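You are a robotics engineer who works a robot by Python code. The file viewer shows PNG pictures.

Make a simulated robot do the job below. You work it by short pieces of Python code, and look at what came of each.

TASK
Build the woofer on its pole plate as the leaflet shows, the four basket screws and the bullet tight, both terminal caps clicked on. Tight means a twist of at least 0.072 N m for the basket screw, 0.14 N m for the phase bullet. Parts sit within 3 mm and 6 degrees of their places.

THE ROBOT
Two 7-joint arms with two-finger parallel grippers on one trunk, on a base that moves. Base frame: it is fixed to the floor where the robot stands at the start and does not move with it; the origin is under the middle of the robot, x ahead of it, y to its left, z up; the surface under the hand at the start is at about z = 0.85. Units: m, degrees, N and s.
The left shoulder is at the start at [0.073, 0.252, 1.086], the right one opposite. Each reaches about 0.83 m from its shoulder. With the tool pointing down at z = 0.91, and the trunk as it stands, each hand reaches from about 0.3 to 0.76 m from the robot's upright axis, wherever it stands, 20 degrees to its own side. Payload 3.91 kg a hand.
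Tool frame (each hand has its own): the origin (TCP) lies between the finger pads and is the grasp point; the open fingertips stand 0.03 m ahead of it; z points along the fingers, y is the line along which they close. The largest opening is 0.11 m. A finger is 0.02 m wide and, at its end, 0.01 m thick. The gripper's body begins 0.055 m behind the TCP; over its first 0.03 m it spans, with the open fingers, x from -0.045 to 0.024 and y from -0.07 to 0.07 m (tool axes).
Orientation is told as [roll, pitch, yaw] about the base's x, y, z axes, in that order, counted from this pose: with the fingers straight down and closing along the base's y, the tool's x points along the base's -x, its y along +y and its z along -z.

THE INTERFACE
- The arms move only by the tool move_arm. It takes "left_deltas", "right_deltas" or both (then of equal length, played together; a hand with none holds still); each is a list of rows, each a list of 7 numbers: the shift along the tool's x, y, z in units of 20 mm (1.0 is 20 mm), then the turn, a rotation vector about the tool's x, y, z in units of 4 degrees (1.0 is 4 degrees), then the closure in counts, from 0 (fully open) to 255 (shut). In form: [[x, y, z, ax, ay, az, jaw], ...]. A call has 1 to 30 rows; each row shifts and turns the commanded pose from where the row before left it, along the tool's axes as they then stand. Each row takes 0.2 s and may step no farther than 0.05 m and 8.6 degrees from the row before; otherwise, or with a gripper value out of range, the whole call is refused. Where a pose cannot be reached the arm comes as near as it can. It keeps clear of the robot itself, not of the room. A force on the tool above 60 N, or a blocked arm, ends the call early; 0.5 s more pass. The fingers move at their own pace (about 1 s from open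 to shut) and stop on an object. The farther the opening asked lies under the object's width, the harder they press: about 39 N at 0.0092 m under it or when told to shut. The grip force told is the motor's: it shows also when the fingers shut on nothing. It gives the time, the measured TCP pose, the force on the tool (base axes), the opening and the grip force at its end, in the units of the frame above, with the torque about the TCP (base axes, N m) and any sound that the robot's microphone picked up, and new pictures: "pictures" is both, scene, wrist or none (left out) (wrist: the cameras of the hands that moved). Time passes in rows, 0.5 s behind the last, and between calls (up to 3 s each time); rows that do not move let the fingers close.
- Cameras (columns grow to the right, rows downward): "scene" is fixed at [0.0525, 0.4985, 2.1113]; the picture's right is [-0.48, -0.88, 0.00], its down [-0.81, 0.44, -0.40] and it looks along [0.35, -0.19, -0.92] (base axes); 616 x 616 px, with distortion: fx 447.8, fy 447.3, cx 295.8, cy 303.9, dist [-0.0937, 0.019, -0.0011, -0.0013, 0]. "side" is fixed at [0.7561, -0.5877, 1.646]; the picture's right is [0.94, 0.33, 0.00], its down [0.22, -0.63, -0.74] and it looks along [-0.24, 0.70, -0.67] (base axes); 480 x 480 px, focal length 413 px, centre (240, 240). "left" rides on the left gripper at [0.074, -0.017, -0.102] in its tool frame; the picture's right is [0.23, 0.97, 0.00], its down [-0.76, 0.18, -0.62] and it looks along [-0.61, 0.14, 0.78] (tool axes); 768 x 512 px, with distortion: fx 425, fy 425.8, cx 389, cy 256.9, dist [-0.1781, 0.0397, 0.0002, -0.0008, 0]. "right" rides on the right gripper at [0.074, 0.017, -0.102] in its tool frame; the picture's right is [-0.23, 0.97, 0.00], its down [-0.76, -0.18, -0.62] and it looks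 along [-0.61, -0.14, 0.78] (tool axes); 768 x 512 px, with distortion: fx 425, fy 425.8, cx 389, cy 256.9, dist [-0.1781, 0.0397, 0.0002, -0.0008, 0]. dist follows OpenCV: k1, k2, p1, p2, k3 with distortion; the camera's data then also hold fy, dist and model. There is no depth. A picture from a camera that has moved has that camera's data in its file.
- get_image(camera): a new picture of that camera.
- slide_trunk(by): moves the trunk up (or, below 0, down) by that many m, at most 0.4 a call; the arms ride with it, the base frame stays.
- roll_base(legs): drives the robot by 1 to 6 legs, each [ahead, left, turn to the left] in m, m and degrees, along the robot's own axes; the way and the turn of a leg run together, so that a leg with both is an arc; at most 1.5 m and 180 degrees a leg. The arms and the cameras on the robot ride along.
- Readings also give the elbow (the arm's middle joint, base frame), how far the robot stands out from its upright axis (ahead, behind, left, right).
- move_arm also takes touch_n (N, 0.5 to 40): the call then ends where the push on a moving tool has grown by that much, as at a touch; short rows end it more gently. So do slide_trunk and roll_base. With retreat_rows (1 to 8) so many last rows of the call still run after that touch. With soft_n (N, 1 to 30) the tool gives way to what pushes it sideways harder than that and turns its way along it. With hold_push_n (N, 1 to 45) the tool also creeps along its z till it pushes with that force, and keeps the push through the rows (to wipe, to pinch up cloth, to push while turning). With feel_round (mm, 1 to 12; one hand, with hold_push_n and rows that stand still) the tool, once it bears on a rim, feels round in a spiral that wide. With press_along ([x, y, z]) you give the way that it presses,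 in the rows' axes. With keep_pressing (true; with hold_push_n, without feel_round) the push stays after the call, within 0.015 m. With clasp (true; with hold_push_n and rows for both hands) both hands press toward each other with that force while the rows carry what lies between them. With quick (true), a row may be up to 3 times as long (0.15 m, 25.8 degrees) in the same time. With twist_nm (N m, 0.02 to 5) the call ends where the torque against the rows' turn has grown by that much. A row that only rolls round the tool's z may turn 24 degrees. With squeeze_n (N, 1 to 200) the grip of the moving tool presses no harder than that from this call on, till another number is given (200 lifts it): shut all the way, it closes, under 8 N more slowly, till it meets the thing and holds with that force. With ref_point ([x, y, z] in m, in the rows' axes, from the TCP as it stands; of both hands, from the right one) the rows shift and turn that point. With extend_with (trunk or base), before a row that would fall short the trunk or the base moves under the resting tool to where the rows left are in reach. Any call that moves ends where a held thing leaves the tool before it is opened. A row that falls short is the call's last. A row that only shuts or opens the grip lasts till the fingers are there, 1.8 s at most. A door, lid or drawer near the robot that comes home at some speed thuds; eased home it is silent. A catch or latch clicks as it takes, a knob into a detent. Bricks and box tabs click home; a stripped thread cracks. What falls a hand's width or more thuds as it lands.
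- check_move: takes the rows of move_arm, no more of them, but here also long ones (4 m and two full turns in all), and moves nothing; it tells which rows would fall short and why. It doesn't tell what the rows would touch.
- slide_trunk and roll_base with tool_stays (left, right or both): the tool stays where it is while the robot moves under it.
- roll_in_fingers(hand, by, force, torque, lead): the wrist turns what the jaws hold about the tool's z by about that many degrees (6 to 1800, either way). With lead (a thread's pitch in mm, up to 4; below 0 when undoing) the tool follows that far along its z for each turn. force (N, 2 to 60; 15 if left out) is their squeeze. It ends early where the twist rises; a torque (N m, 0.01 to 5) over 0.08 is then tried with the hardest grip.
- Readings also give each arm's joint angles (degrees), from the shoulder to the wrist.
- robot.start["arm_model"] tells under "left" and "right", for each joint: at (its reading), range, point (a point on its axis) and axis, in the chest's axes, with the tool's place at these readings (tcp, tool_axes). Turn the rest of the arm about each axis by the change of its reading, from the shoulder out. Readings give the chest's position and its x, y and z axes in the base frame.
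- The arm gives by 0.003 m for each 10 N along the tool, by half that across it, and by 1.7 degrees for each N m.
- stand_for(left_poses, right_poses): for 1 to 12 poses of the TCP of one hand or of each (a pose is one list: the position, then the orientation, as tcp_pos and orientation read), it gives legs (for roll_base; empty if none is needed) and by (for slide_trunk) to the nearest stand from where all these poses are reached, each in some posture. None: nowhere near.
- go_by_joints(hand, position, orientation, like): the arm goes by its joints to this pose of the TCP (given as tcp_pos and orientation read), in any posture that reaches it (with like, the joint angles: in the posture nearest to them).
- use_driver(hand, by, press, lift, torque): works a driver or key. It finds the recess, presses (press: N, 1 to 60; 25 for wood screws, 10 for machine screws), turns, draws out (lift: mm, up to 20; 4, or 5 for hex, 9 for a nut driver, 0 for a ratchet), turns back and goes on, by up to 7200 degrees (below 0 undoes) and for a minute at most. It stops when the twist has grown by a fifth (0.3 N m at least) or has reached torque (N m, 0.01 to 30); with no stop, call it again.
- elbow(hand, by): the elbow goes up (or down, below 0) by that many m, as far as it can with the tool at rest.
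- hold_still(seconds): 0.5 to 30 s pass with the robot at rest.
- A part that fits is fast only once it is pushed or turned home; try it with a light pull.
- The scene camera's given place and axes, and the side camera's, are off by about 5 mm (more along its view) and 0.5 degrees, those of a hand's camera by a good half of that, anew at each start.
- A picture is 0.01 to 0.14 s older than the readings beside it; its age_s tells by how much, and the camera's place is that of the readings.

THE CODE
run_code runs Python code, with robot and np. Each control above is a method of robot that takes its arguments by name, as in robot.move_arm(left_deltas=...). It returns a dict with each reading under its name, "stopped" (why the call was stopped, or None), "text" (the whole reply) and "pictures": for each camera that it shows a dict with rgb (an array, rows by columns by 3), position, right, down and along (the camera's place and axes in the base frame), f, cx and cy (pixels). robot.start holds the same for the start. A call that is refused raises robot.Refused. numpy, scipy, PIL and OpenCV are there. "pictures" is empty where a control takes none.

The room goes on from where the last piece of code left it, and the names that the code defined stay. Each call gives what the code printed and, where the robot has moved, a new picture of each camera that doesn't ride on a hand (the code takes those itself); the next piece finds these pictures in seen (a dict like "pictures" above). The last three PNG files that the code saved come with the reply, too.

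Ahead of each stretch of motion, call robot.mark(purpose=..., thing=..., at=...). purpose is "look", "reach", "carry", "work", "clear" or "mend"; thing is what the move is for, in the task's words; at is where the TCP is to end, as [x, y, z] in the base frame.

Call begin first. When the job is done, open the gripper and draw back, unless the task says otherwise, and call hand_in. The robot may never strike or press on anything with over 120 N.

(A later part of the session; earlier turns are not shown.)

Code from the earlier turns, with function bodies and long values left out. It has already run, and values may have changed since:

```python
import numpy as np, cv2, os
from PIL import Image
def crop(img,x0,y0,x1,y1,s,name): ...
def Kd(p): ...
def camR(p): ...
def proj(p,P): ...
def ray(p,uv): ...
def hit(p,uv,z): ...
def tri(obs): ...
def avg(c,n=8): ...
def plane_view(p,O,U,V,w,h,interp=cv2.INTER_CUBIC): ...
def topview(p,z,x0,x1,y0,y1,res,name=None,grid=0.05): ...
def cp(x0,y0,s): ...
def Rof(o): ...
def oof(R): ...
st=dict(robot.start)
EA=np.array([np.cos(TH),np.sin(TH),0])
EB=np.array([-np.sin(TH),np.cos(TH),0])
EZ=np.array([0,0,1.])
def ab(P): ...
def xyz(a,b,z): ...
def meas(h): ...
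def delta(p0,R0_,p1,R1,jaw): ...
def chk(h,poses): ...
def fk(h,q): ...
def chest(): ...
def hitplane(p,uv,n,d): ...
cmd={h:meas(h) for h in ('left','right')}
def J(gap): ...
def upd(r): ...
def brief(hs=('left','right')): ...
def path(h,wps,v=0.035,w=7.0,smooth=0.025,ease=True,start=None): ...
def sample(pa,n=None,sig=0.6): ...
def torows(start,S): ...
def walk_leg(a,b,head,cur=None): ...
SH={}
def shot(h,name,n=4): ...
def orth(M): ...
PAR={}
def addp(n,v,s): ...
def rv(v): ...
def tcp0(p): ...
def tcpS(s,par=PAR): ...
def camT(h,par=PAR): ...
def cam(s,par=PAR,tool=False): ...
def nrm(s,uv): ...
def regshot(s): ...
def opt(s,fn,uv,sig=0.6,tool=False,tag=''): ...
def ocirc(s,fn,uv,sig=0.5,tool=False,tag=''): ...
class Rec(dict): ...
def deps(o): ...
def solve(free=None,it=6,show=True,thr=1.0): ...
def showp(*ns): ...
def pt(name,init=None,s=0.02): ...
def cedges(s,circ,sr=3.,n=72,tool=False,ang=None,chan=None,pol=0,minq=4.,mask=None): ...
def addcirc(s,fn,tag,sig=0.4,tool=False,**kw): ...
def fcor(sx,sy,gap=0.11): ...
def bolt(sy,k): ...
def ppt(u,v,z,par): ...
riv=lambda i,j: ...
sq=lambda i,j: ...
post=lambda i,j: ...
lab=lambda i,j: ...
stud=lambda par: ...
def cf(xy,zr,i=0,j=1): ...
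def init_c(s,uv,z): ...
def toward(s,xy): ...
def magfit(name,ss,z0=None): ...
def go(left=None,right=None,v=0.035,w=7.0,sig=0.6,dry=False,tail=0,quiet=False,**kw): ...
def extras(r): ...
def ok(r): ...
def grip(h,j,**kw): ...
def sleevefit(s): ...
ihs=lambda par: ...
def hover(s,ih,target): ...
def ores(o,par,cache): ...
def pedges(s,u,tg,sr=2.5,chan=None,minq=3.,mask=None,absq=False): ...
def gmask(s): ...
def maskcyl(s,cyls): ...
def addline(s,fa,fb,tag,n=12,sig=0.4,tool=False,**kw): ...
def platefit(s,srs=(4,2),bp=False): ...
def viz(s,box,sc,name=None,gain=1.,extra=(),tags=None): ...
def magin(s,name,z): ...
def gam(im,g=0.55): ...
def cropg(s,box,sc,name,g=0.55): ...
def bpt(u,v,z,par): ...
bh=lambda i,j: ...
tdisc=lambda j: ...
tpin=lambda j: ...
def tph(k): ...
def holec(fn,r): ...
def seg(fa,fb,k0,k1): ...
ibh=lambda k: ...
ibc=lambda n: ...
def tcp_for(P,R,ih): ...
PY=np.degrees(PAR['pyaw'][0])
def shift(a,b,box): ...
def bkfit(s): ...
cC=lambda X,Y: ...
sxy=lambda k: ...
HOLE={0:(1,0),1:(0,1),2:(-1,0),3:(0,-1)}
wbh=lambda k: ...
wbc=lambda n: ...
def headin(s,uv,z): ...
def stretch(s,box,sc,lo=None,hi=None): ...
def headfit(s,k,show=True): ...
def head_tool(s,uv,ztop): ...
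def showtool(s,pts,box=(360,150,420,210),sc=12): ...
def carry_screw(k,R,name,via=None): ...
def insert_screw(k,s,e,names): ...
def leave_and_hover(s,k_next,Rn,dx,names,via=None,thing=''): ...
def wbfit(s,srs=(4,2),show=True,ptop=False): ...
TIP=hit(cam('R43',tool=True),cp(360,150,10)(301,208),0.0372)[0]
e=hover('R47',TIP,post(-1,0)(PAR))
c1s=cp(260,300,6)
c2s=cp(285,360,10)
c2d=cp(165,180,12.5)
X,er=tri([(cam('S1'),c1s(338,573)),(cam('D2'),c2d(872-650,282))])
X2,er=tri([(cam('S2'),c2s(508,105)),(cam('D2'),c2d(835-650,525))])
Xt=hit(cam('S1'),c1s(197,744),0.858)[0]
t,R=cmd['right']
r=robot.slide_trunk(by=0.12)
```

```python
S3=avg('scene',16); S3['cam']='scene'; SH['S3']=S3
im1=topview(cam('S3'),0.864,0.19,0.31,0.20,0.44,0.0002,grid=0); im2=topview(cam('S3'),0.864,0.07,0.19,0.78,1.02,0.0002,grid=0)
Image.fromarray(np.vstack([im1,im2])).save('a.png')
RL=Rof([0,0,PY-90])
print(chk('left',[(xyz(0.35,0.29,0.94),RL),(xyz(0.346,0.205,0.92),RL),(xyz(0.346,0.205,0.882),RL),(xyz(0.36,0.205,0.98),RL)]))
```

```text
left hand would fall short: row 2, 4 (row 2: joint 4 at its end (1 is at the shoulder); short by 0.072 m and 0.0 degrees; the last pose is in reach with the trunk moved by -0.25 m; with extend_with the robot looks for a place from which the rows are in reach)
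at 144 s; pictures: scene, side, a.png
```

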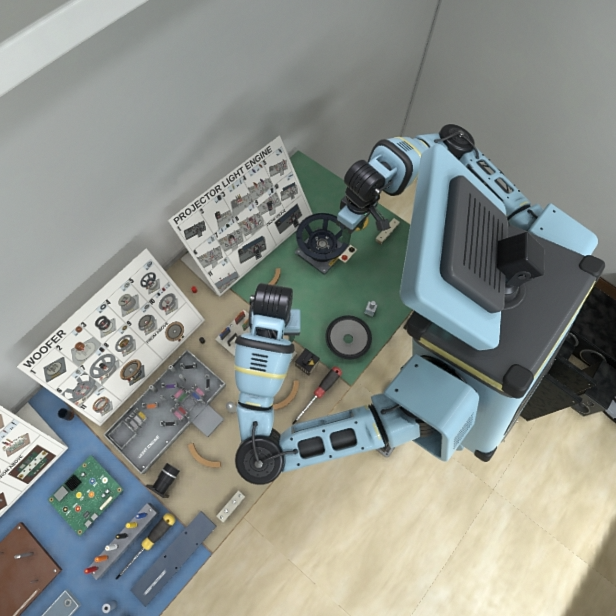

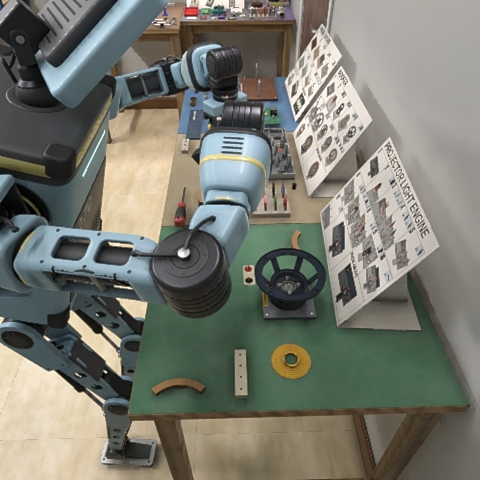

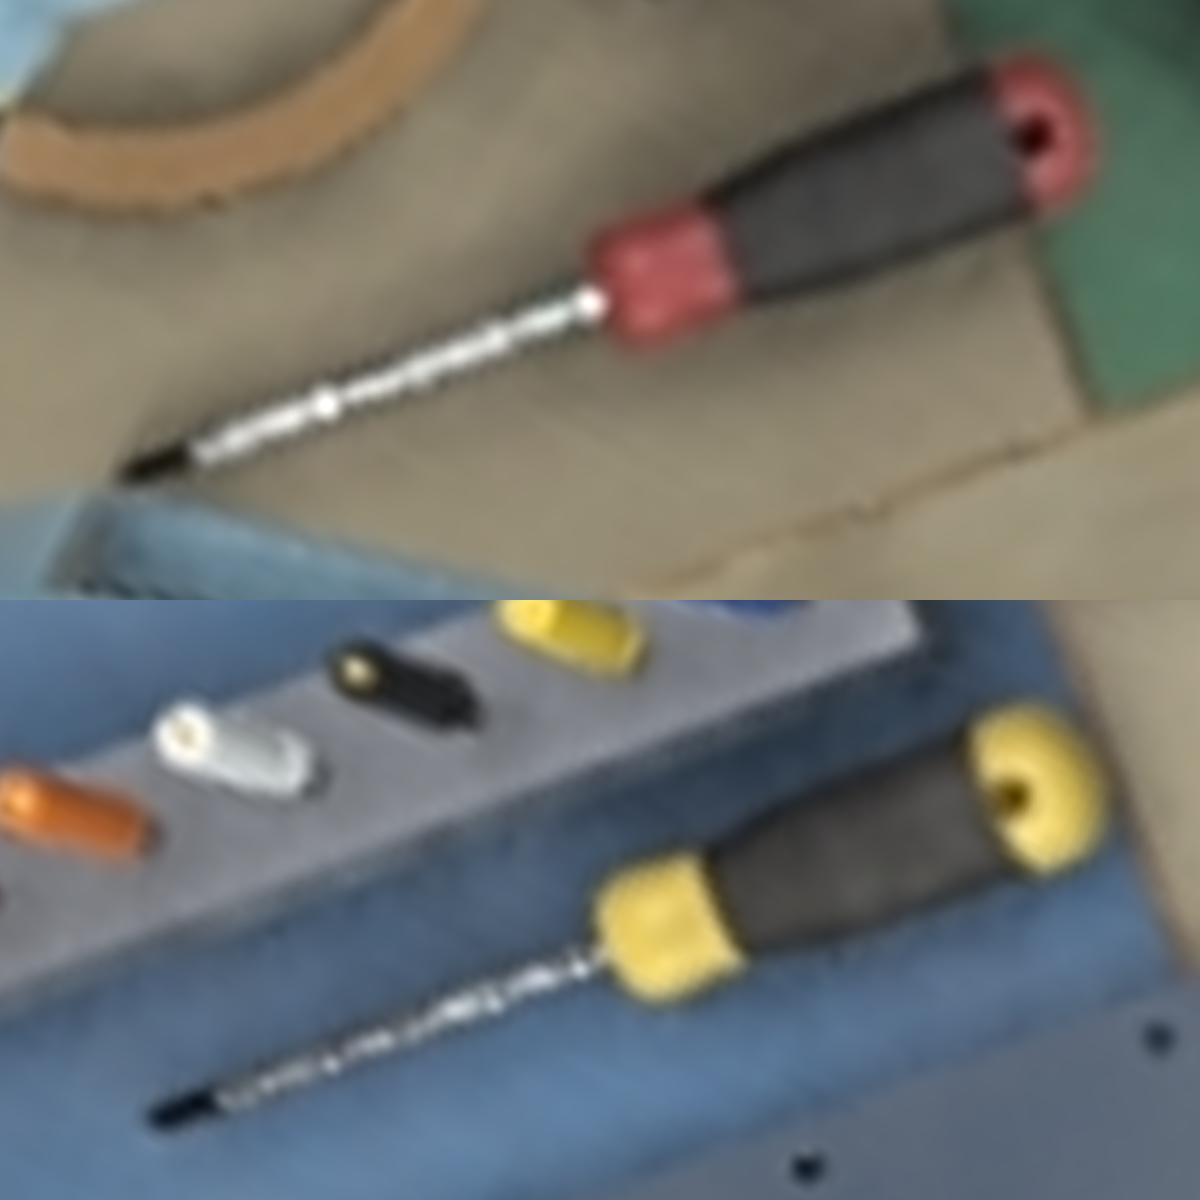

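```python
def Rab(axis,deg): return rv(np.array(axis)*np.radians(deg))
UD=np.array([-0.0716,0.195,0]); UD/=np.linalg.norm(UD); AD=np.cross(UD,EZ)   # along the driver, and across it
DY=np.degrees(np.arctan2(AD[1],AD[0])); P0=np.array([0.2504,0.3206,0.8645]); print(DY,ab(P0))
def RLt(phi): return Rab(AD,-phi)@Rof([0,0,DY-90])
print(np.round(RLt(25)[:,2]@np.array([EA,EB,EZ]).T,2))
GD=P0-0.012*UD; ZG=0.022
TG=GD-RLt(25)@[0,0,ZG]
HP=xyz(0.52,-0.02,1.06); TH_=HP-RLt(90)@[0,0,ZG]
print(chk('left',[(xyz(0.40,0.27,1.0),RLt(15)),(TG-RLt(25)@[0,0,0.05],RLt(25)),(TG,RLt(25)),(TG+[0,0,0.04],RLt(25)),(xyz(0.40,0.22,0.99),RLt(35)),(xyz(0.48,0.12,1.05),RLt(65)),(TH_,RLt(90))]))
RR=Rab(AD,25)@Rof([0,0,DY]); uh=RR[:,2]; print(np.round(uh@np.array([EA,EB,EZ]).T,2))
TR_=HP-uh*(0.094-0.033)
print(chk('right',[(TR_-uh*0.10,RR),(TR_,RR),(ppt(0,0,1.14,PAR),Rof([0,0,PY])),(ppt(0.023,0,1.08,PAR),Rof([0,0,PY])),(ppt(0.023,0,1.08,PAR),Rof([0,0,PY-120])),(ppt(0,0.023,1.08,PAR),Rof([0,0,PY-240]))]))
```

```text
20.162199433857847 [0.3438 0.2174]
[ 0.   -0.42 -0.91]
every row is in reach
[-0.    0.42 -0.91]
every row is in reach
at 144 s; pictures: scene, side
```

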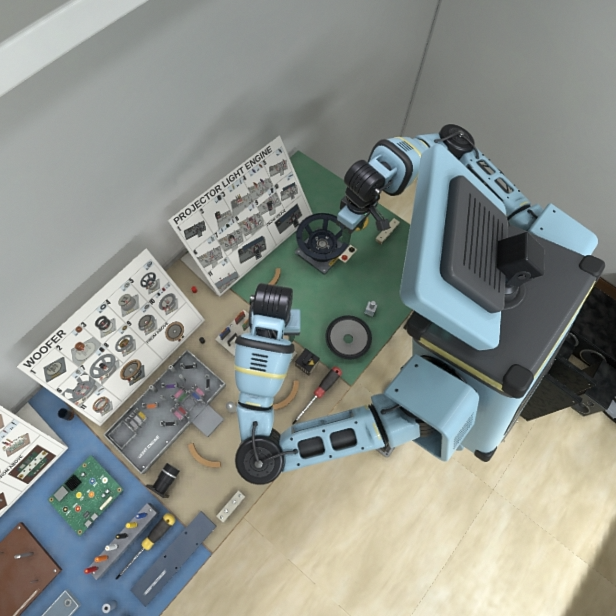

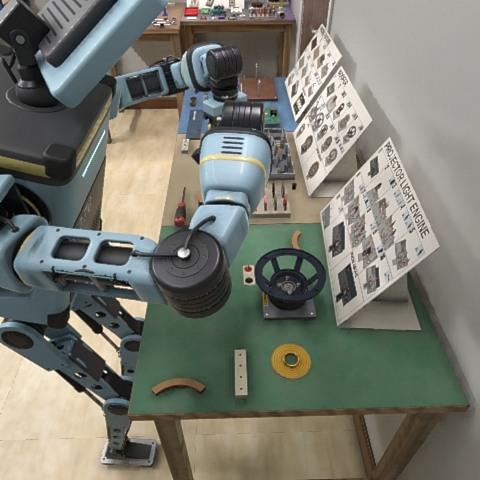

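```python
cmd['left']=tcpS('L9')
robot.mark(purpose='reach',thing='red screwdriver',at=[float(x) for x in TG])
W=[(xyz(0.39,0.27,1.0),RLt(18),J(0.044)),(TG-RLt(25)@[0,0,0.08],RLt(25)),(TG-RLt(25)@[0,0,0.04],RLt(25),None,0.015)]
if go(left=W,dry=True): r=go(left=W)
shot('left','L10',6); regshot('L10')
ex=[P0+UD*d+AD*w for d,w in((0,0),(0,.012),(0,-.012),(-.06,.015),(-.06,-.015),(-.09,.015),(-.09,-.015),(-.106,0),(.04,0))]
viz('L10',(130,0,650,330),2.5,'a.png',1.2,extra=ex);
```

```text
14 rows: every row is in reach
left ab [0.3445 0.2321] [0.2461, 0.3346, 0.9211] [0.1, -24.6, -69.8] F [-0.3, -0.1, -0.1] T [-0.03, -0.02, -0.01] gap 0.0441 grip 0.0 err [0.6 0.7 0.4] q [56.8, 96.3, -71.9, 138.7, 89.6, -48.8, -53.1]
at 147 s; pictures: scene, side, a.png
```

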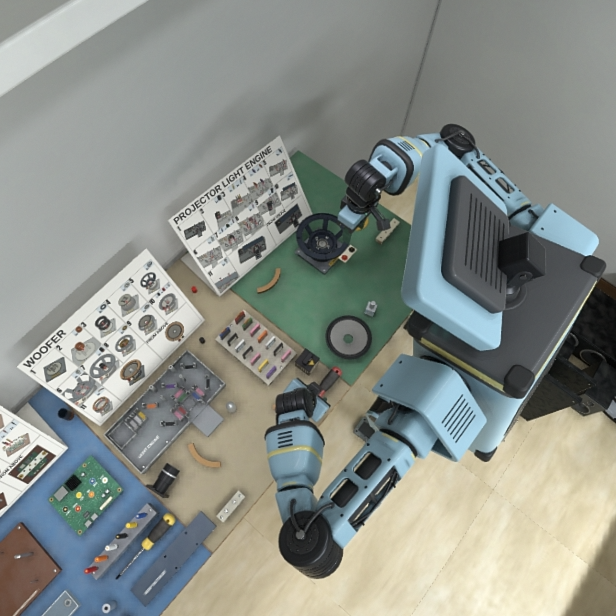

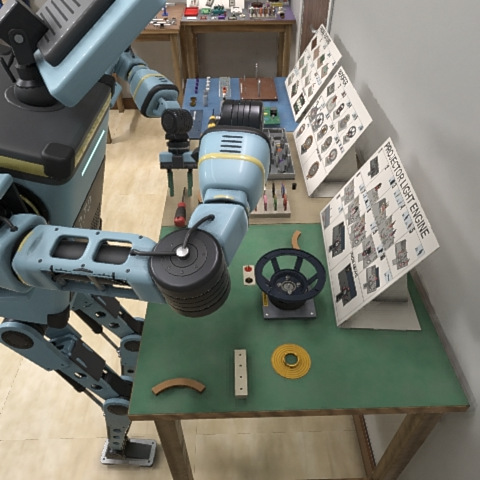

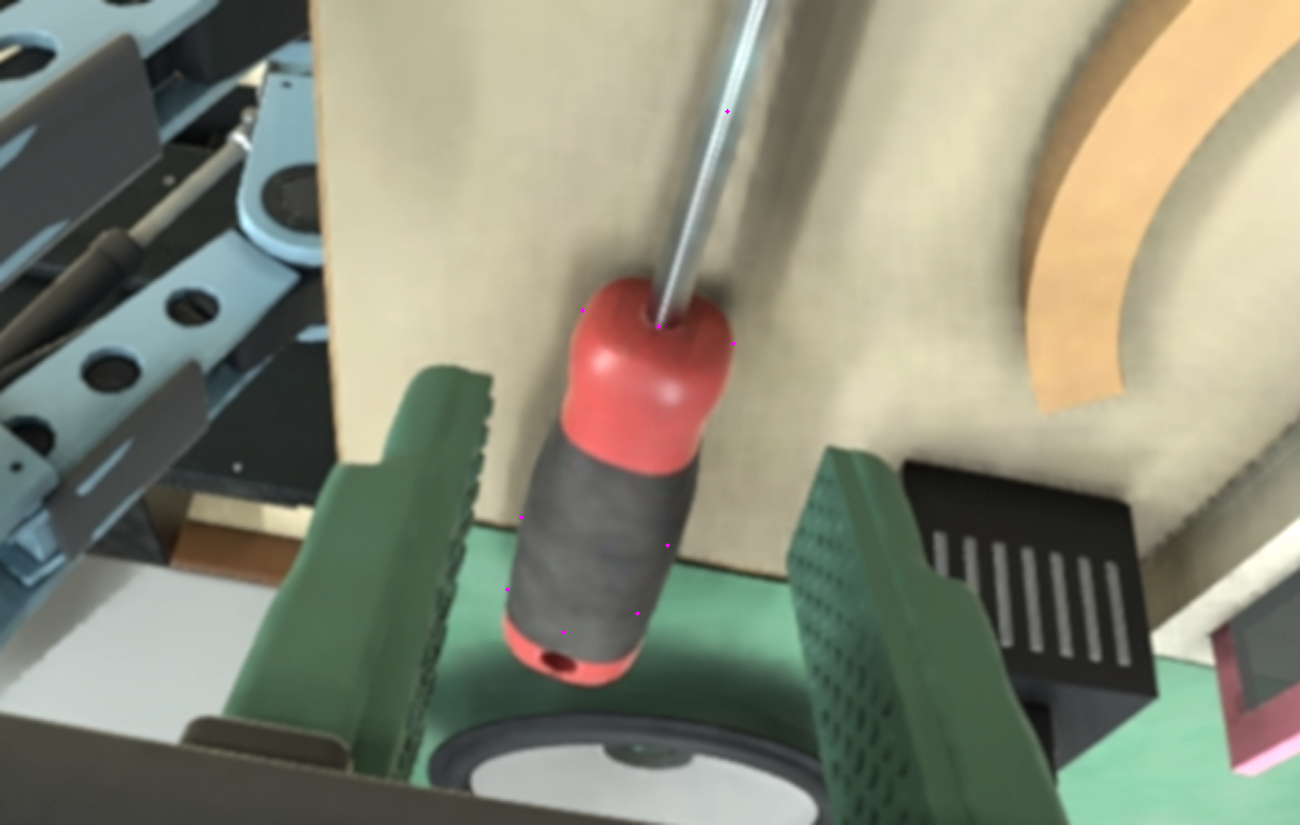

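```python
cH=cp(130,0,2.5); q=cam('L10')
P=hit(q,[cH(761,2),cH(729,112),cH(664,318),cH(504,625),cH(643,650),cH(572,345),cH(733,345)],0.8648); print(ab(P))
X,er=tri([(q,cH(664,318)),(cam('S1'),c1s(338,573))]); print(X,ab(X),er)
A_=P[0]; B_=(P[3]+P[4])/2; UD=(A_-B_)/np.linalg.norm(A_-B_); AD=np.cross(UD,EZ); DY=np.degrees(np.arctan2(AD[1],AD[0])); P0=P[2].copy(); print(DY,P0, (P0-B_)@AD)
GD=P0-0.011*UD; TG=GD-RLt(25)@[0,0,ZG]; cmd['left']=tcpS('L10')
r=go(left=[(TG-RLt(25)@[0,0,0.025],RLt(25),J(0.04),0.012),(TG,RLt(25),None,0.01)],sig=0.4)
if ok(r):
    r=grip('left',255,squeeze_n=200); shot('left','L11',6)
    robot.mark(purpose='carry',thing='red screwdriver, to the right hand',at=[float(x) for x in TH_])
    r=go(left=[(TG+[0,0,0.035],RLt(25),None,0.012)],sig=0.4); shot('left','L12',6)
    Image.fromarray(np.hstack([cropg(s,(260,0,520,330),2.2,None,0.9) for s in('L11','L12')])).save('a.png')
```

```text
[[0.3432 0.3438 0.3443 0.3307 0.3648 0.3317 0.3559]
 [0.2729 0.2575 0.2197 0.11   0.1102 0.2094 0.2173]]
[0.25219511 0.3189612  0.86042482] [0.345  0.2153] [array([-0., -0.]), array([-0., -0.])]
21.293509862054997 [0.25010447 0.32287196 0.8648    ] -0.00040140279274527744
left ab [0.3442 0.2168] [0.251, 0.3201, 0.8851] [-0.1, -25.4, -68.8] F [-0.1, -0.5, -0.6] T [0.03, 0.03, 0.02] gap 0.0402 grip 0.1 err [ 0.3 -1.2  0.4] q [53.3, 91.2, -74.7, 136.5, 81.7, -45.0, -48.1]
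left ab [0.3442 0.2169] [0.2509, 0.3202, 0.8853] [-0.2, -25.3, -68.7] F [0.3, 0.1, 0.7] T [0.01, 0.04, -0.01] gap 0.0262 grip 38.7 err [ 0.2 -1.1  0.6] q [53.3, 91.2, -74.7, 136.5, 81.8, -45.1, -48.1]
left ab [0.3432 0.2173] [0.2498, 0.3203, 0.9204] [-0.1, -25.3, -68.8] F [0.2, -0.4, -1.3] T [0.03, 0.01, 0.01] gap 0.0262 grip 38.7 err [-0.9 -1.   0.7] q [55.8, 94.6, -71.1, 140.0, 87.1, -48.5, -48.5]
at 151 s; pictures: scene, side, a.png
```

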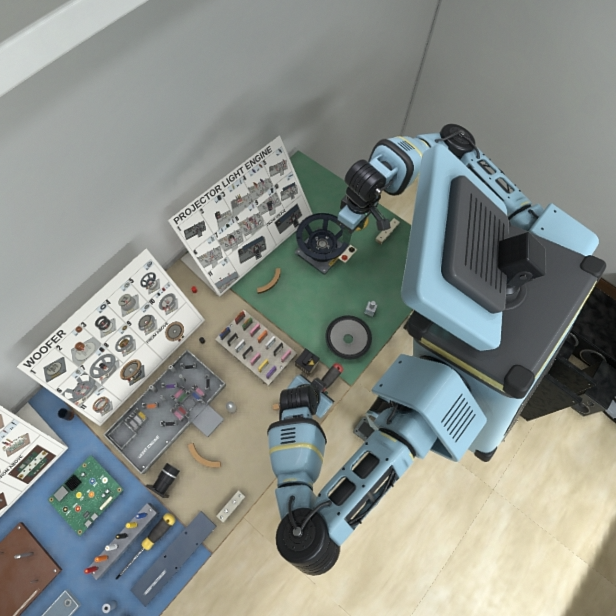

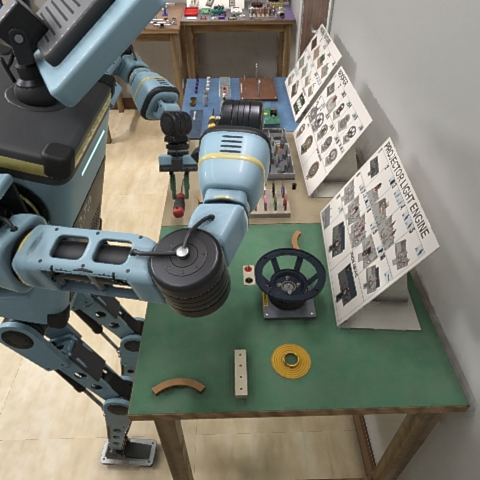

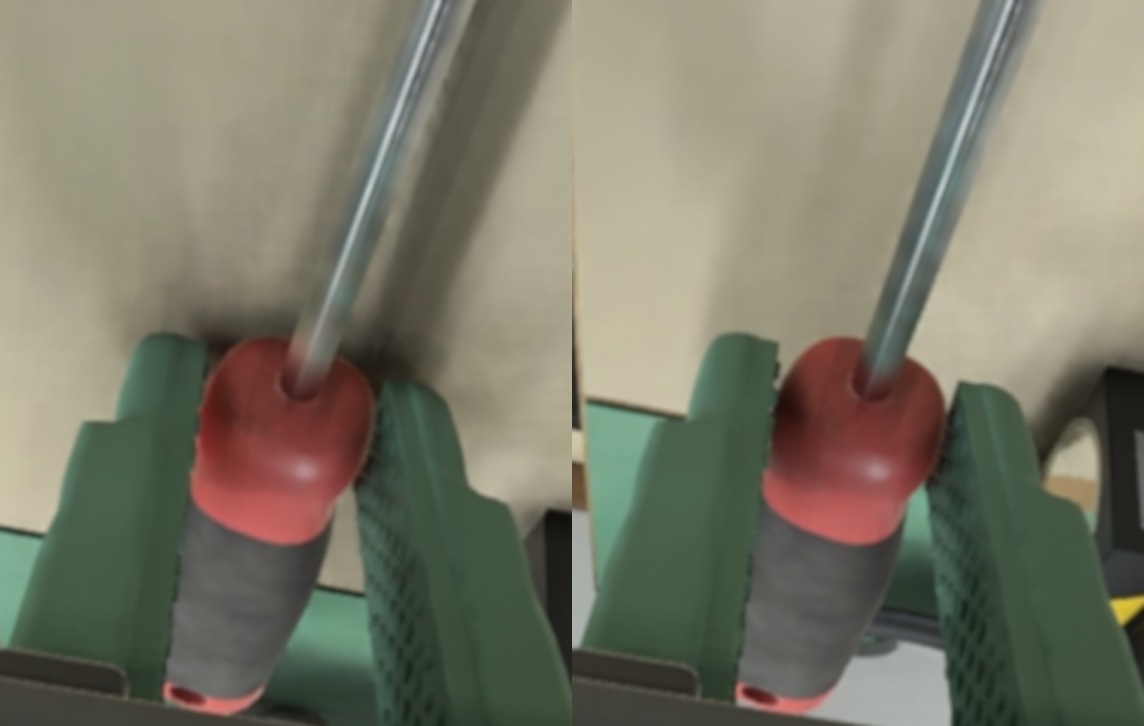

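```python
TG_pick=TG.copy(); RL_pick=RLt(25).copy()
TH_=HP-RLt(90)@[0,0,ZG]; RR=Rab(AD,25)@Rof([0,0,DY]); uh=RR[:,2]; TR_=HP-uh*(0.094-0.033)
cmd['right']=tcpS('R49')
WL=[(xyz(0.39,0.23,0.99),RLt(33)),(xyz(0.48,0.13,1.05),RLt(62)),(TH_,RLt(90))]
WR=[(TR_-uh*0.09,RR,J(0.052))]
if go(left=WL,right=WR,dry=True): r=go(left=WL,right=WR,v=0.03,w=6)
shot('left','L13',6); shot('right','R50',6); regshot('L13'); regshot('R50')
tL,RLm=tcpS('L13'); ul=RL_pick.T@UD; gl=RL_pick.T@(GD-tcpS('L11')[0]); print(ul,gl)
axis_pts=lambda s,ds:[tcpS(s)[0]+tcpS(s)[1]@(gl+ul*d) for d in ds]
ex=axis_pts('L13',(-0.095,0.011,0.06,0.113))
viz('R50',(150,0,650,330),2.4,'a.png',1.2,extra=ex); Image.fromarray(SH['L13']['rgb']).save('b.png')
```

```text
14 rows: every row is in reach
left ab [0.5185 0.0019] [0.4875, 0.1766, 1.0606] [-161.9, -89.7, 93.5] F [0.5, -0.7, -0.2] T [0.0, -0.01, 0.01] gap 0.0262 grip 39.4 err [-0.8 -0.4  0.6] q [54.6, 50.8, -51.6, 111.7, 143.9, -39.6, -82.2]
right ab [ 0.519 -0.083] [0.5166, 0.0968, 1.1994] [24.7, -0.1, 21.3] F [0.0, 0.4, 0.3] T [0.0, 0.03, 0.03] gap 0.0512 grip 0.0 err [-2.9 -0.2  2.5] q [109.6, 21.0, -66.2, 100.9, -78.4, 89.2, -99.1]
[ 9.06307787e-01  1.99430792e-16 -4.22618262e-01] [0.00139894 0.00056334 0.02266492]
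at 155 s; pictures: scene, side, a.png, b.png
```

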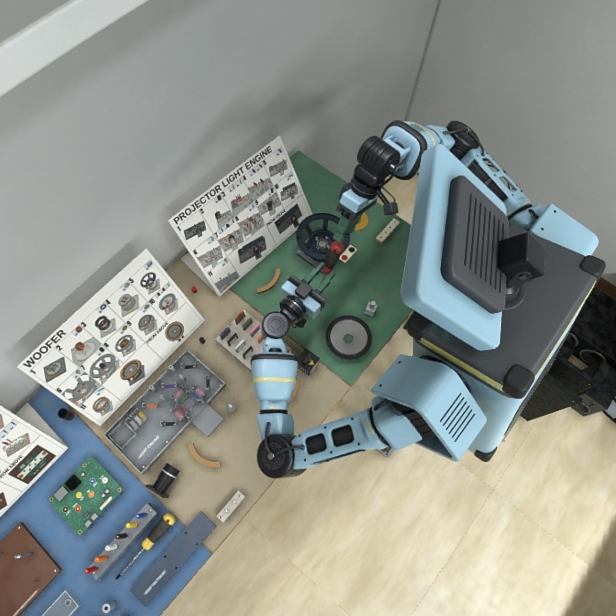

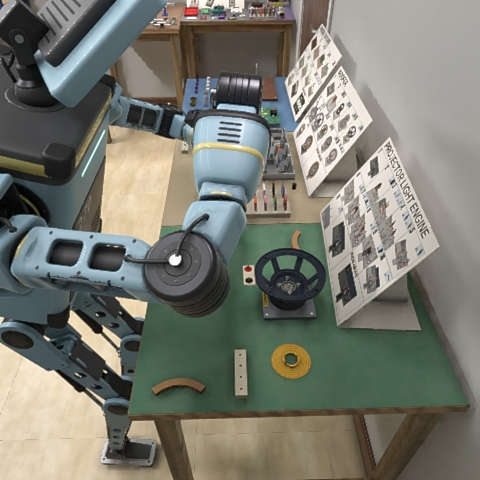

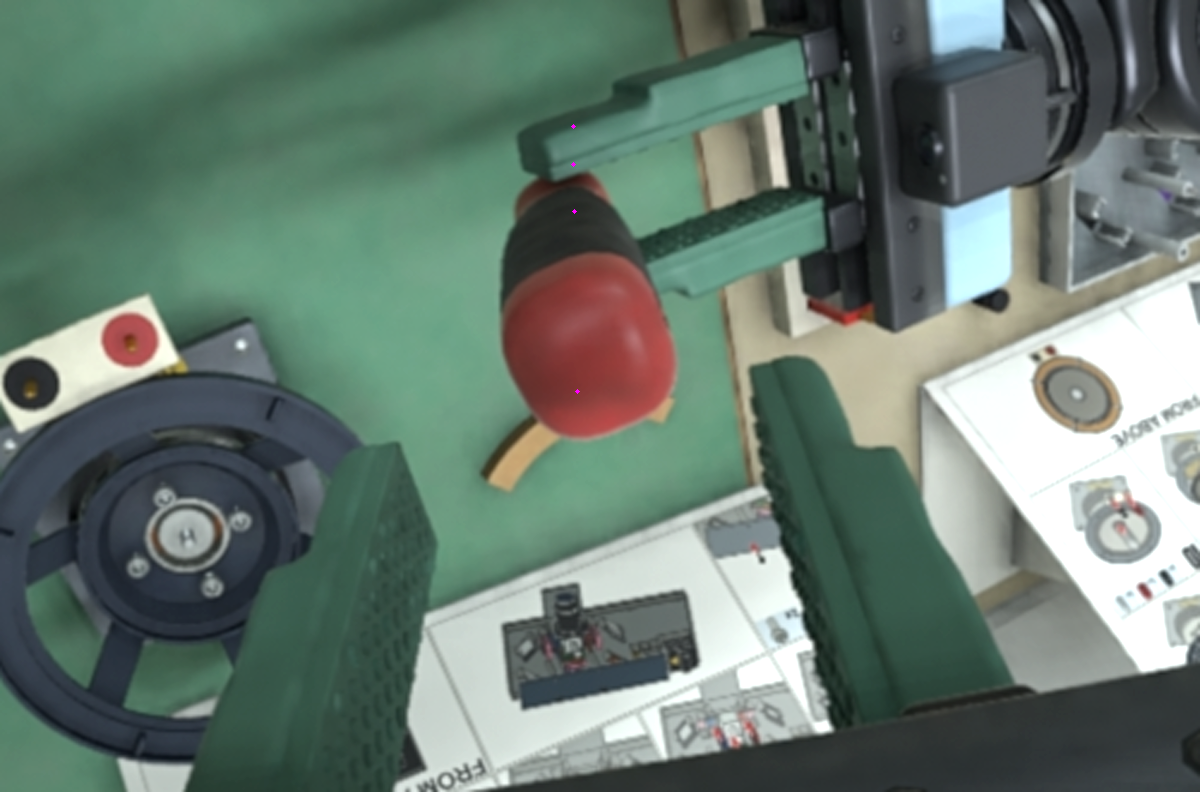

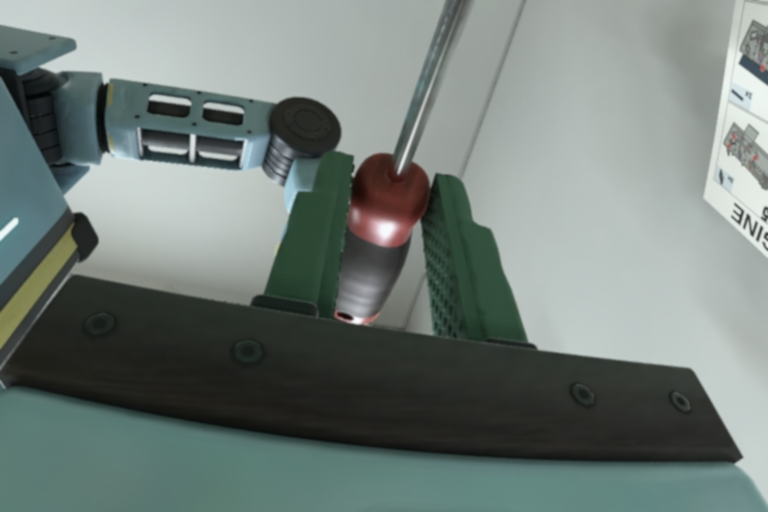

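```python
cI=cp(150,0,2.4); tR,RRm=tcpS('R50'); tL,RLm=tcpS('L13'); q=cam('R50')
P=hitplane(q,[cI(562,205),cI(575,275),cI(590,348)],RLm[:,1],RLm[:,1]@tL); print(np.round((P-tR)@RRm*1000,1))
print('predicted',np.round((np.array(axis_pts('L13',(0.0,-0.04,-0.083,0.113)))-tR)@RRm*1000,1))
S4=avg('scene',8); S4['cam']='scene'; SH['S4']=S4
# left camera: collar front and hanging hole against the pick-up picture
q=cam('L13',tool=True)
for s in('L11','L13'): SH[s]['g']=cv2.cvtColor(SH[s]['rgbf'],cv2.COLOR_RGB2GRAY)
Image.fromarray(np.hstack([cropg(s,(320,130,450,335),4,None,0.8) for s in('L11','L13')])).save('a.png')
print(np.round(hitplane(q,[[399,167],[458,2]],[0,1,0],0)*1000,1))
viz('S4',(295,225,365,305),10,'b.png',extra=axis_pts('L13',(-0.095,0.011,0.06,0.113)));
```

```text
[[ -0.7  -4.5 169.8]
 [ -1.   -1.2 113.9]
 [ -1.2   1.4  73.3]]
predicted [[ -1.4  -1.4 153. ]
 [ -1.6  -1.4 113. ]
 [ -1.8  -1.3  70. ]
 [ -0.8  -1.5 266. ]]
[[13.7  0.  19.7]
 [64.3  0.  -0.3]]
at 155 s; pictures: a.png, b.png
```

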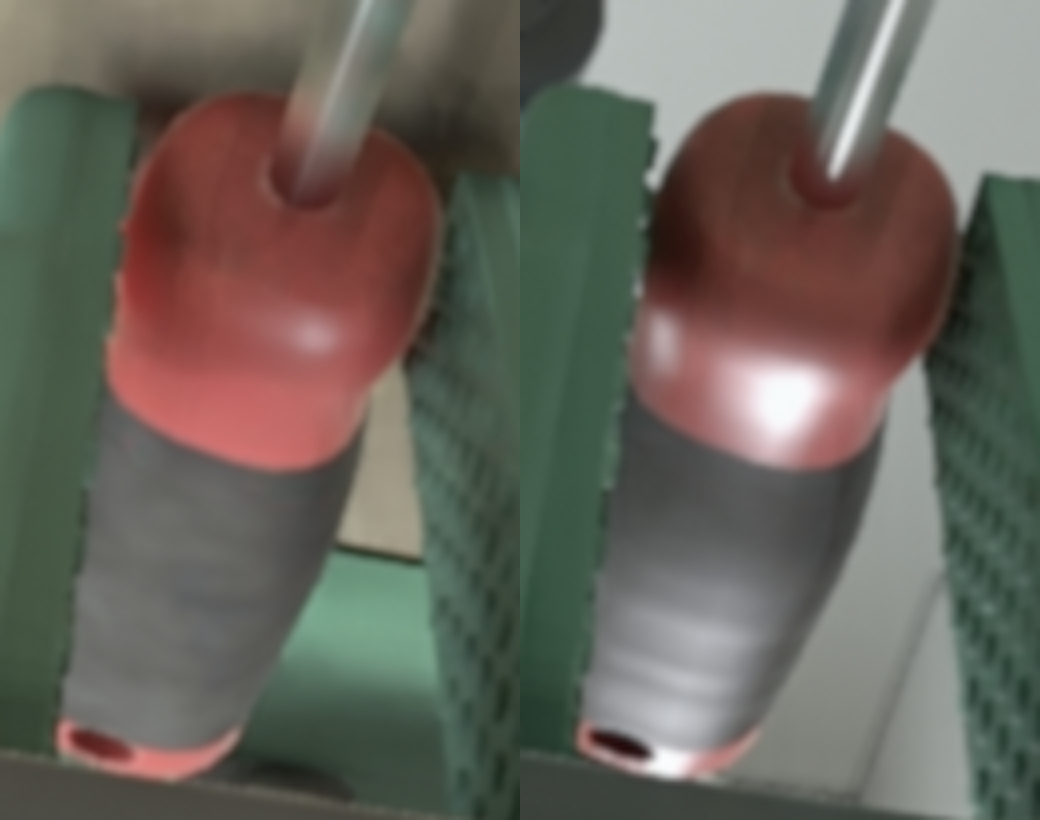

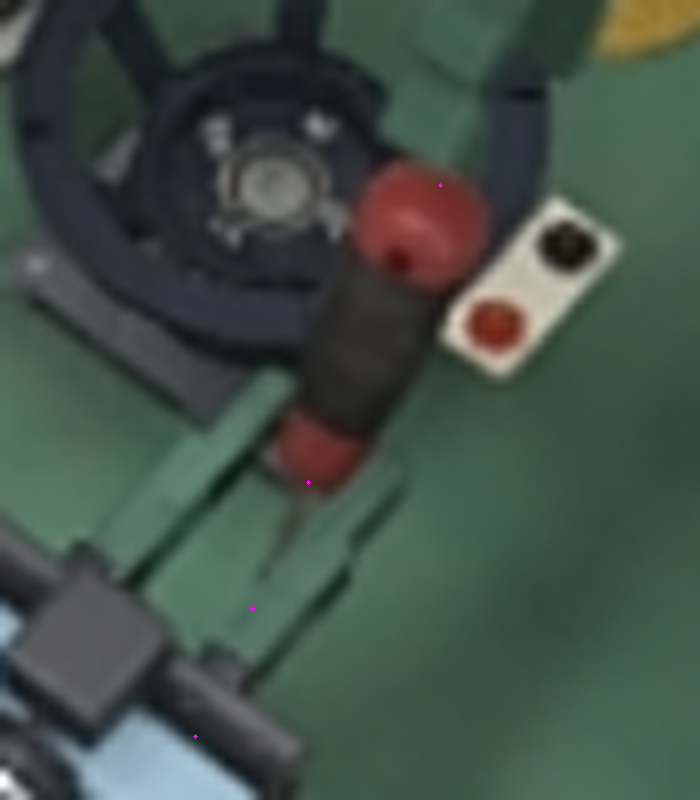

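```python
ax=RRm@np.array([0.5,-5.9,96.5]); ax/=np.linalg.norm(ax); Pk=tR+RRm@np.array([-0.0014,0.0014,0.0733]); rear=Pk-ax*0.015
rot=np.cross(RRm[:,2],ax); RR2=rv(rot/np.linalg.norm(rot)*np.arcsin(np.linalg.norm(rot)))@RRm; TR2=rear+ax*0.033
cmd['right']=(tR,RRm)
robot.mark(purpose='reach',thing='red screwdriver handle',at=[float(x) for x in TR2])
W=[(TR2-ax*0.07,RR2,J(0.05),0.012),(TR2,RR2,J(0.046),0.018)]
if go(right=W,dry=True): r=go(right=W,sig=0.4)
shot('right','R51',6); regshot('R51'); Image.fromarray(showtool('R51',[(0,0,-0.02,0.015),(0,0,0.03,0.015),(0,0,0.172,0.003)],box=(250,0,600,340),sc=2.5)).save('a.png')
```

```text
9 rows: every row is in reach
right ab [ 0.5216 -0.0461] [0.5066, 0.1324, 1.1175] [21.5, 0.0, 21.2] F [0.0, 1.3, -0.3] T [-0.01, 0.01, 0.0] gap 0.0461 grip 0.0 err [ 1.6 -0.5  1.4] q [104.1, 16.0, -73.3, 100.3, -86.9, 84.7, -97.8]
at 157 s; pictures: scene, side, a.png
```

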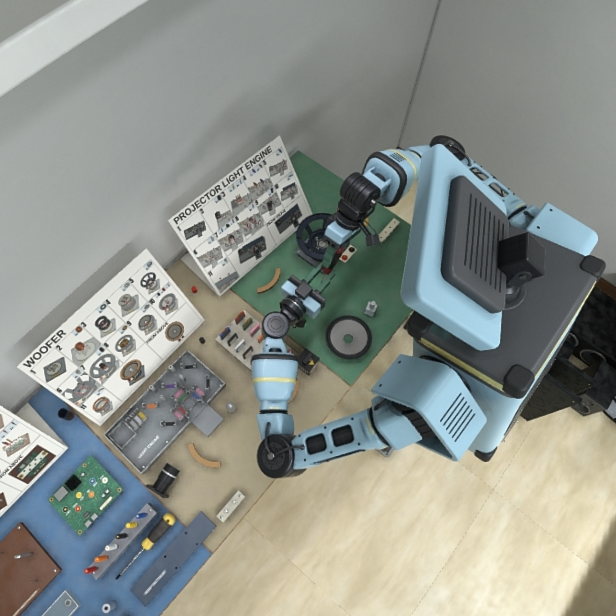

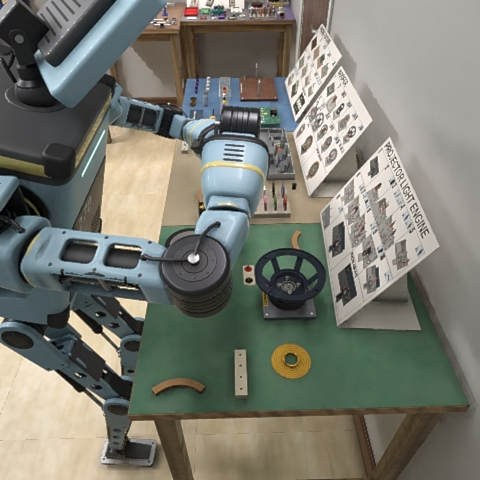

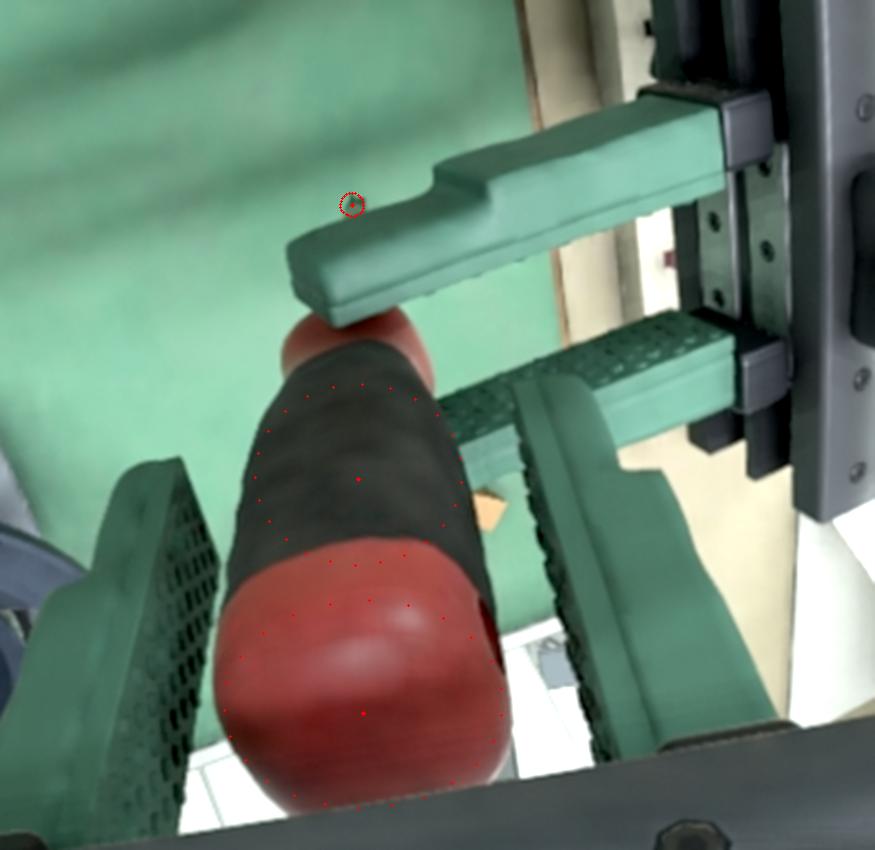

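```python
cJ=cp(250,0,2.5); tR,RRm=tcpS('R51'); tL,RLm=tcpS('L13')
ul=np.array([50.6,0,-20.]); ul/=np.linalg.norm(ul); cl=np.array([0.0137,0,0.0197])
dl=lambda d:cl+ul*d
print('readings',np.round((np.array([tL+RLm@dl(d) for d in(-0.09,-0.04,0,0.102)])-tR)@RRm*1000,1))
pl,Rl,_,_=fk('left',st['left_joint angles']); pr,Rr,_,_=fk('right',st['right_joint angles'])
print('joints',np.round((np.array([pl+Rl@dl(d) for d in(-0.09,-0.04,0,0.102)])-pr)@Rr*1000,1))
print(proj(cam('R51'),[tL+RLm@np.array(v) for v in([-0.0096,-0.0131,0.0298],[0.0096,-0.0131,0.0298],dl(0.102))]),cJ(339,329),cJ(353,196))
Image.fromarray(showtool('R51',[],box=(355,65,420,140),sc=10)).save('a.png')
```

```text
readings [[  1.7   1.9 -13.4]
 [  1.8   1.7  36.6]
 [  1.8   1.5  76.6]
 [  2.    1.  178.6]]
joints [[  0.9   0.7 -13.3]
 [  1.    0.4  36.7]
 [  1.2   0.2  76.7]
 [  1.6  -0.3 178.7]]
[[385.47860462 130.83167637]
 [369.1508659  118.63450907]
 [391.15441639  75.52519872]] [385.3 131.3] [390.9  78.1]
at 157 s; pictures: a.png
```

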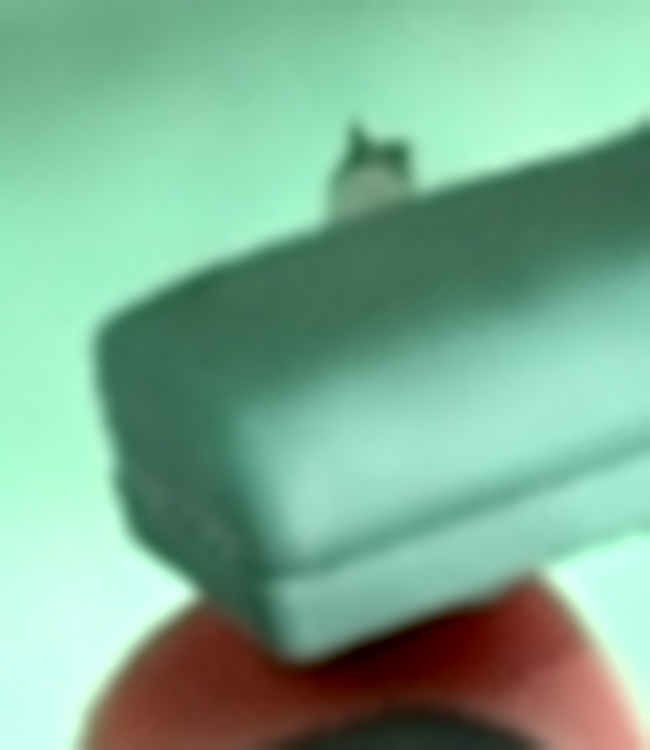

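```python
cmd['right']=(tR,RRm)
r=go(right=[(tR+RRm@np.array([0.0016,0.0009,0.003]),RRm,None,0.002)],sig=0.2,quiet=True)
r=grip('right',255,squeeze_n=200); brief(('left',))
shot('right','R52',6); HO_R=tcpS('R52'); shot('left','L14',4); HO_L=tcpS('L14')
robot.mark(purpose='clear',thing='red screwdriver (left hand)',at=[float(x) for x in HO_L[0]-HO_L[1][:,2]*0.09])
r=grip('left',J(0.05)); cmd['left']=HO_L
r=go(left=[(HO_L[0]-HO_L[1][:,2]*0.09+[0,0,-0.0],HO_L[1],None,0.02)],sig=0.5)
shot('right','R53',8); shot('left','L15',8); regshot('R53'); regshot('L15'); brief(('right',))
Image.fromarray(np.hstack([showtool(s,[(0,0,0.176,0.003)],box=(355,55,425,145),sc=8) for s in('R52','R53')])).save('a.png')
tR,RRm=tcpS('R53'); viz('L15',(280,0,560,330),3,'b.png',extra=[tR+RRm[:,2]*z for z in(0.0,0.03,0.0736,0.12,0.1756)]);
```

```text
right ab [ 0.5196 -0.0438] [0.504, 0.1339, 1.1141] [21.5, 0.0, 21.2] F [1.2, 0.1, -0.6] T [0.03, -0.02, -0.02] gap 0.0289 grip 39.1 err [-1.1  1.4 -1.2] q [103.8, 15.8, -73.6, 100.6, -87.4, 84.4, -97.4]
left ab [0.5183 0.002 ] [0.4873, 0.1766, 1.0605] [-158.9, -89.7, 90.2] F [-0.3, 1.0, -1.4] T [0.03, 0.04, 0.02] gap 0.0262 grip 39.5 err [-1.  -0.4  0.5] q [54.6, 50.9, -51.7, 111.7, 143.9, -39.6, -82.1]
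left ab [0.5184 0.002 ] [0.4874, 0.1766, 1.0606] [-160.6, -89.7, 92.0] F [-0.4, 0.2, -0.3] T [0.03, -0.01, -0.01] gap 0.0505 grip 0.1 err [-0.9 -0.4  0.6] q [54.6, 50.9, -51.7, 111.7, 143.9, -39.6, -82.1]
left ab [0.5157 0.0931] [0.4541, 0.2615, 1.0607] [-158.7, -89.9, 90.2] F [0.1, -0.9, -0.2] T [0.04, 0.01, 0.01] gap 0.0505 grip 0.1 err [-0.4  1.2  0.5] q [40.4, 56.0, -32.0, 108.6, 145.6, -54.8, -83.0]
right ab [ 0.5197 -0.0439] [0.5041, 0.1339, 1.1144] [21.5, 0.0, 21.2] F [-0.3, -0.4, -1.0] T [-0.03, -0.04, 0.01] gap 0.029 grip 39.0 err [-1.   1.4 -0.9] q [103.8, 15.8, -73.6, 100.5, -87.3, 84.4, -97.4]
at 161 s; pictures: scene, side, a.png, b.png
```

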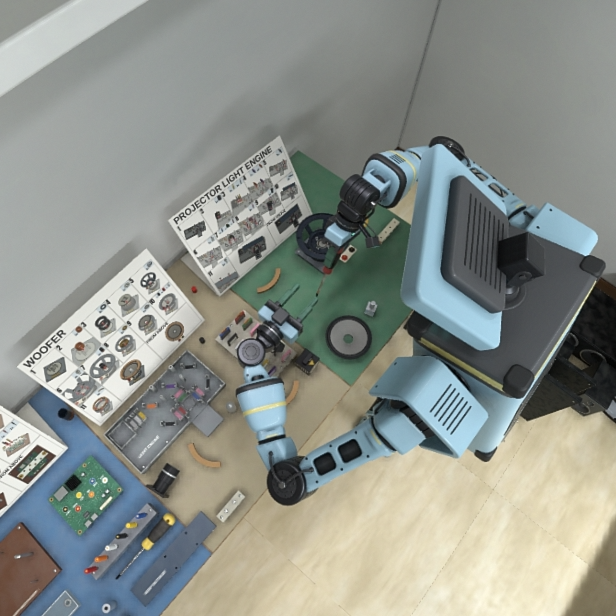

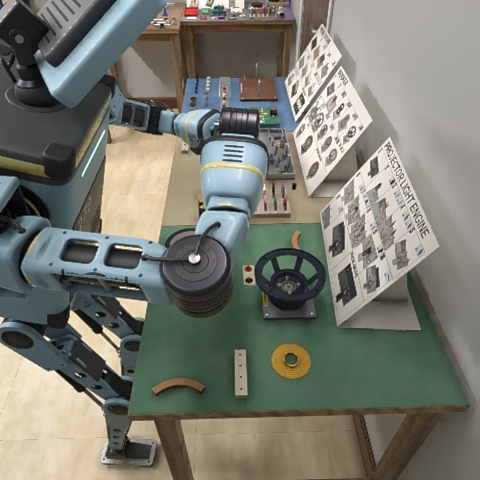

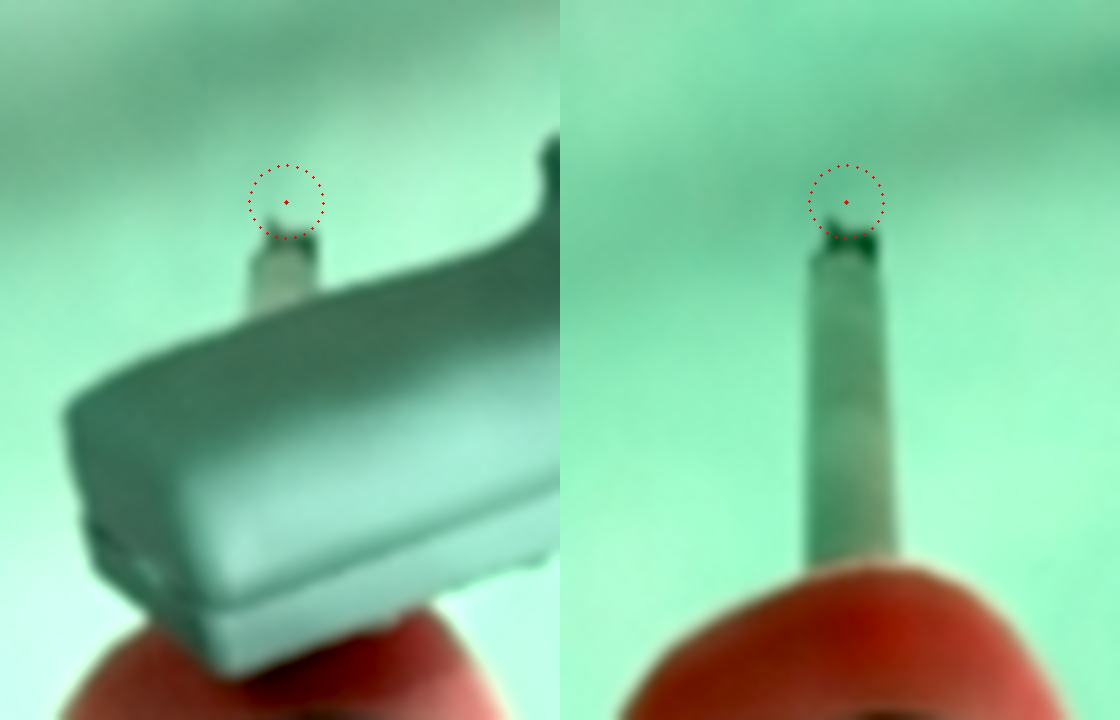

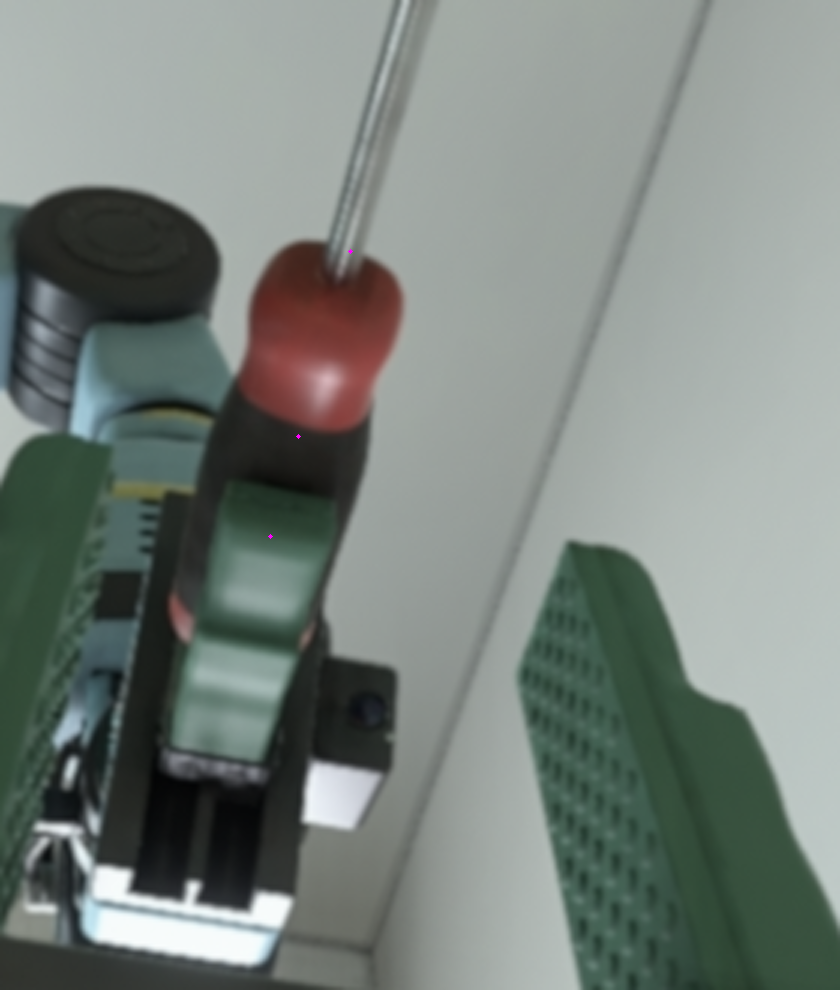

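```python
DT=np.array([-0.0004,-0.0002,0.171]); RD=Rof([0,0,PY]); cmd['right']=tcpS('R53')
def over(k,ztip,R=None): H=post(*HOLE[k])(PAR); return tcp_for([H[0],H[1],ztip],RD if R is None else R,DT)
robot.mark(purpose='carry',thing='screwdriver to the near basket screw',at=[float(x) for x in over(2,0.913)])
W=[(xyz(0.55,-0.08,1.155),Rab(AD,12)@RD),(over(2,0.985),RD),(over(2,0.94),None),(over(2,0.917),None,None,0.012)]
if go(right=W,dry=True): r=go(right=W,v=0.025,w=5)
def drvshot(name,k,srs=(5,3,2)):
    shot('right',name,8); regshot(name); maskcyl(name,[(0,0,-0.035,0.072,0.017,True),(0,0,0.07,0.172,0.003,True)]); wbfit(name,srs=srs,show=False)
    return hover(name,DT,post(*HOLE[k])(PAR))
e=drvshot('R54',2)
Image.fromarray(gam(viz('R54',(325,20,465,150),7,extra=[(*post(*HOLE[k])(PAR)[:2],0.9074,0.0044) for k in range(4)]+[(DT,1)],tags=[]),0.7)).save('a.png')
```

```text
11 rows: every row is in reach
right ab [ 0.6126 -0.1558] [0.6293, 0.0598, 1.0876] [0.4, 0.0, 21.0] F [0.6, 0.2, -0.4] T [0.05, 0.01, -0.02] gap 0.029 grip 39.4 err [-1.3  0.3 -0.4] q [110.9, 18.7, -85.1, 83.8, -86.9, 96.2, -116.2]
part at [0.6297 0.061  0.9152] needs [ 1.35 -1.58] tool [ 0.42  0.04 21.02]
at 164 s; pictures: scene, side, a.png
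```

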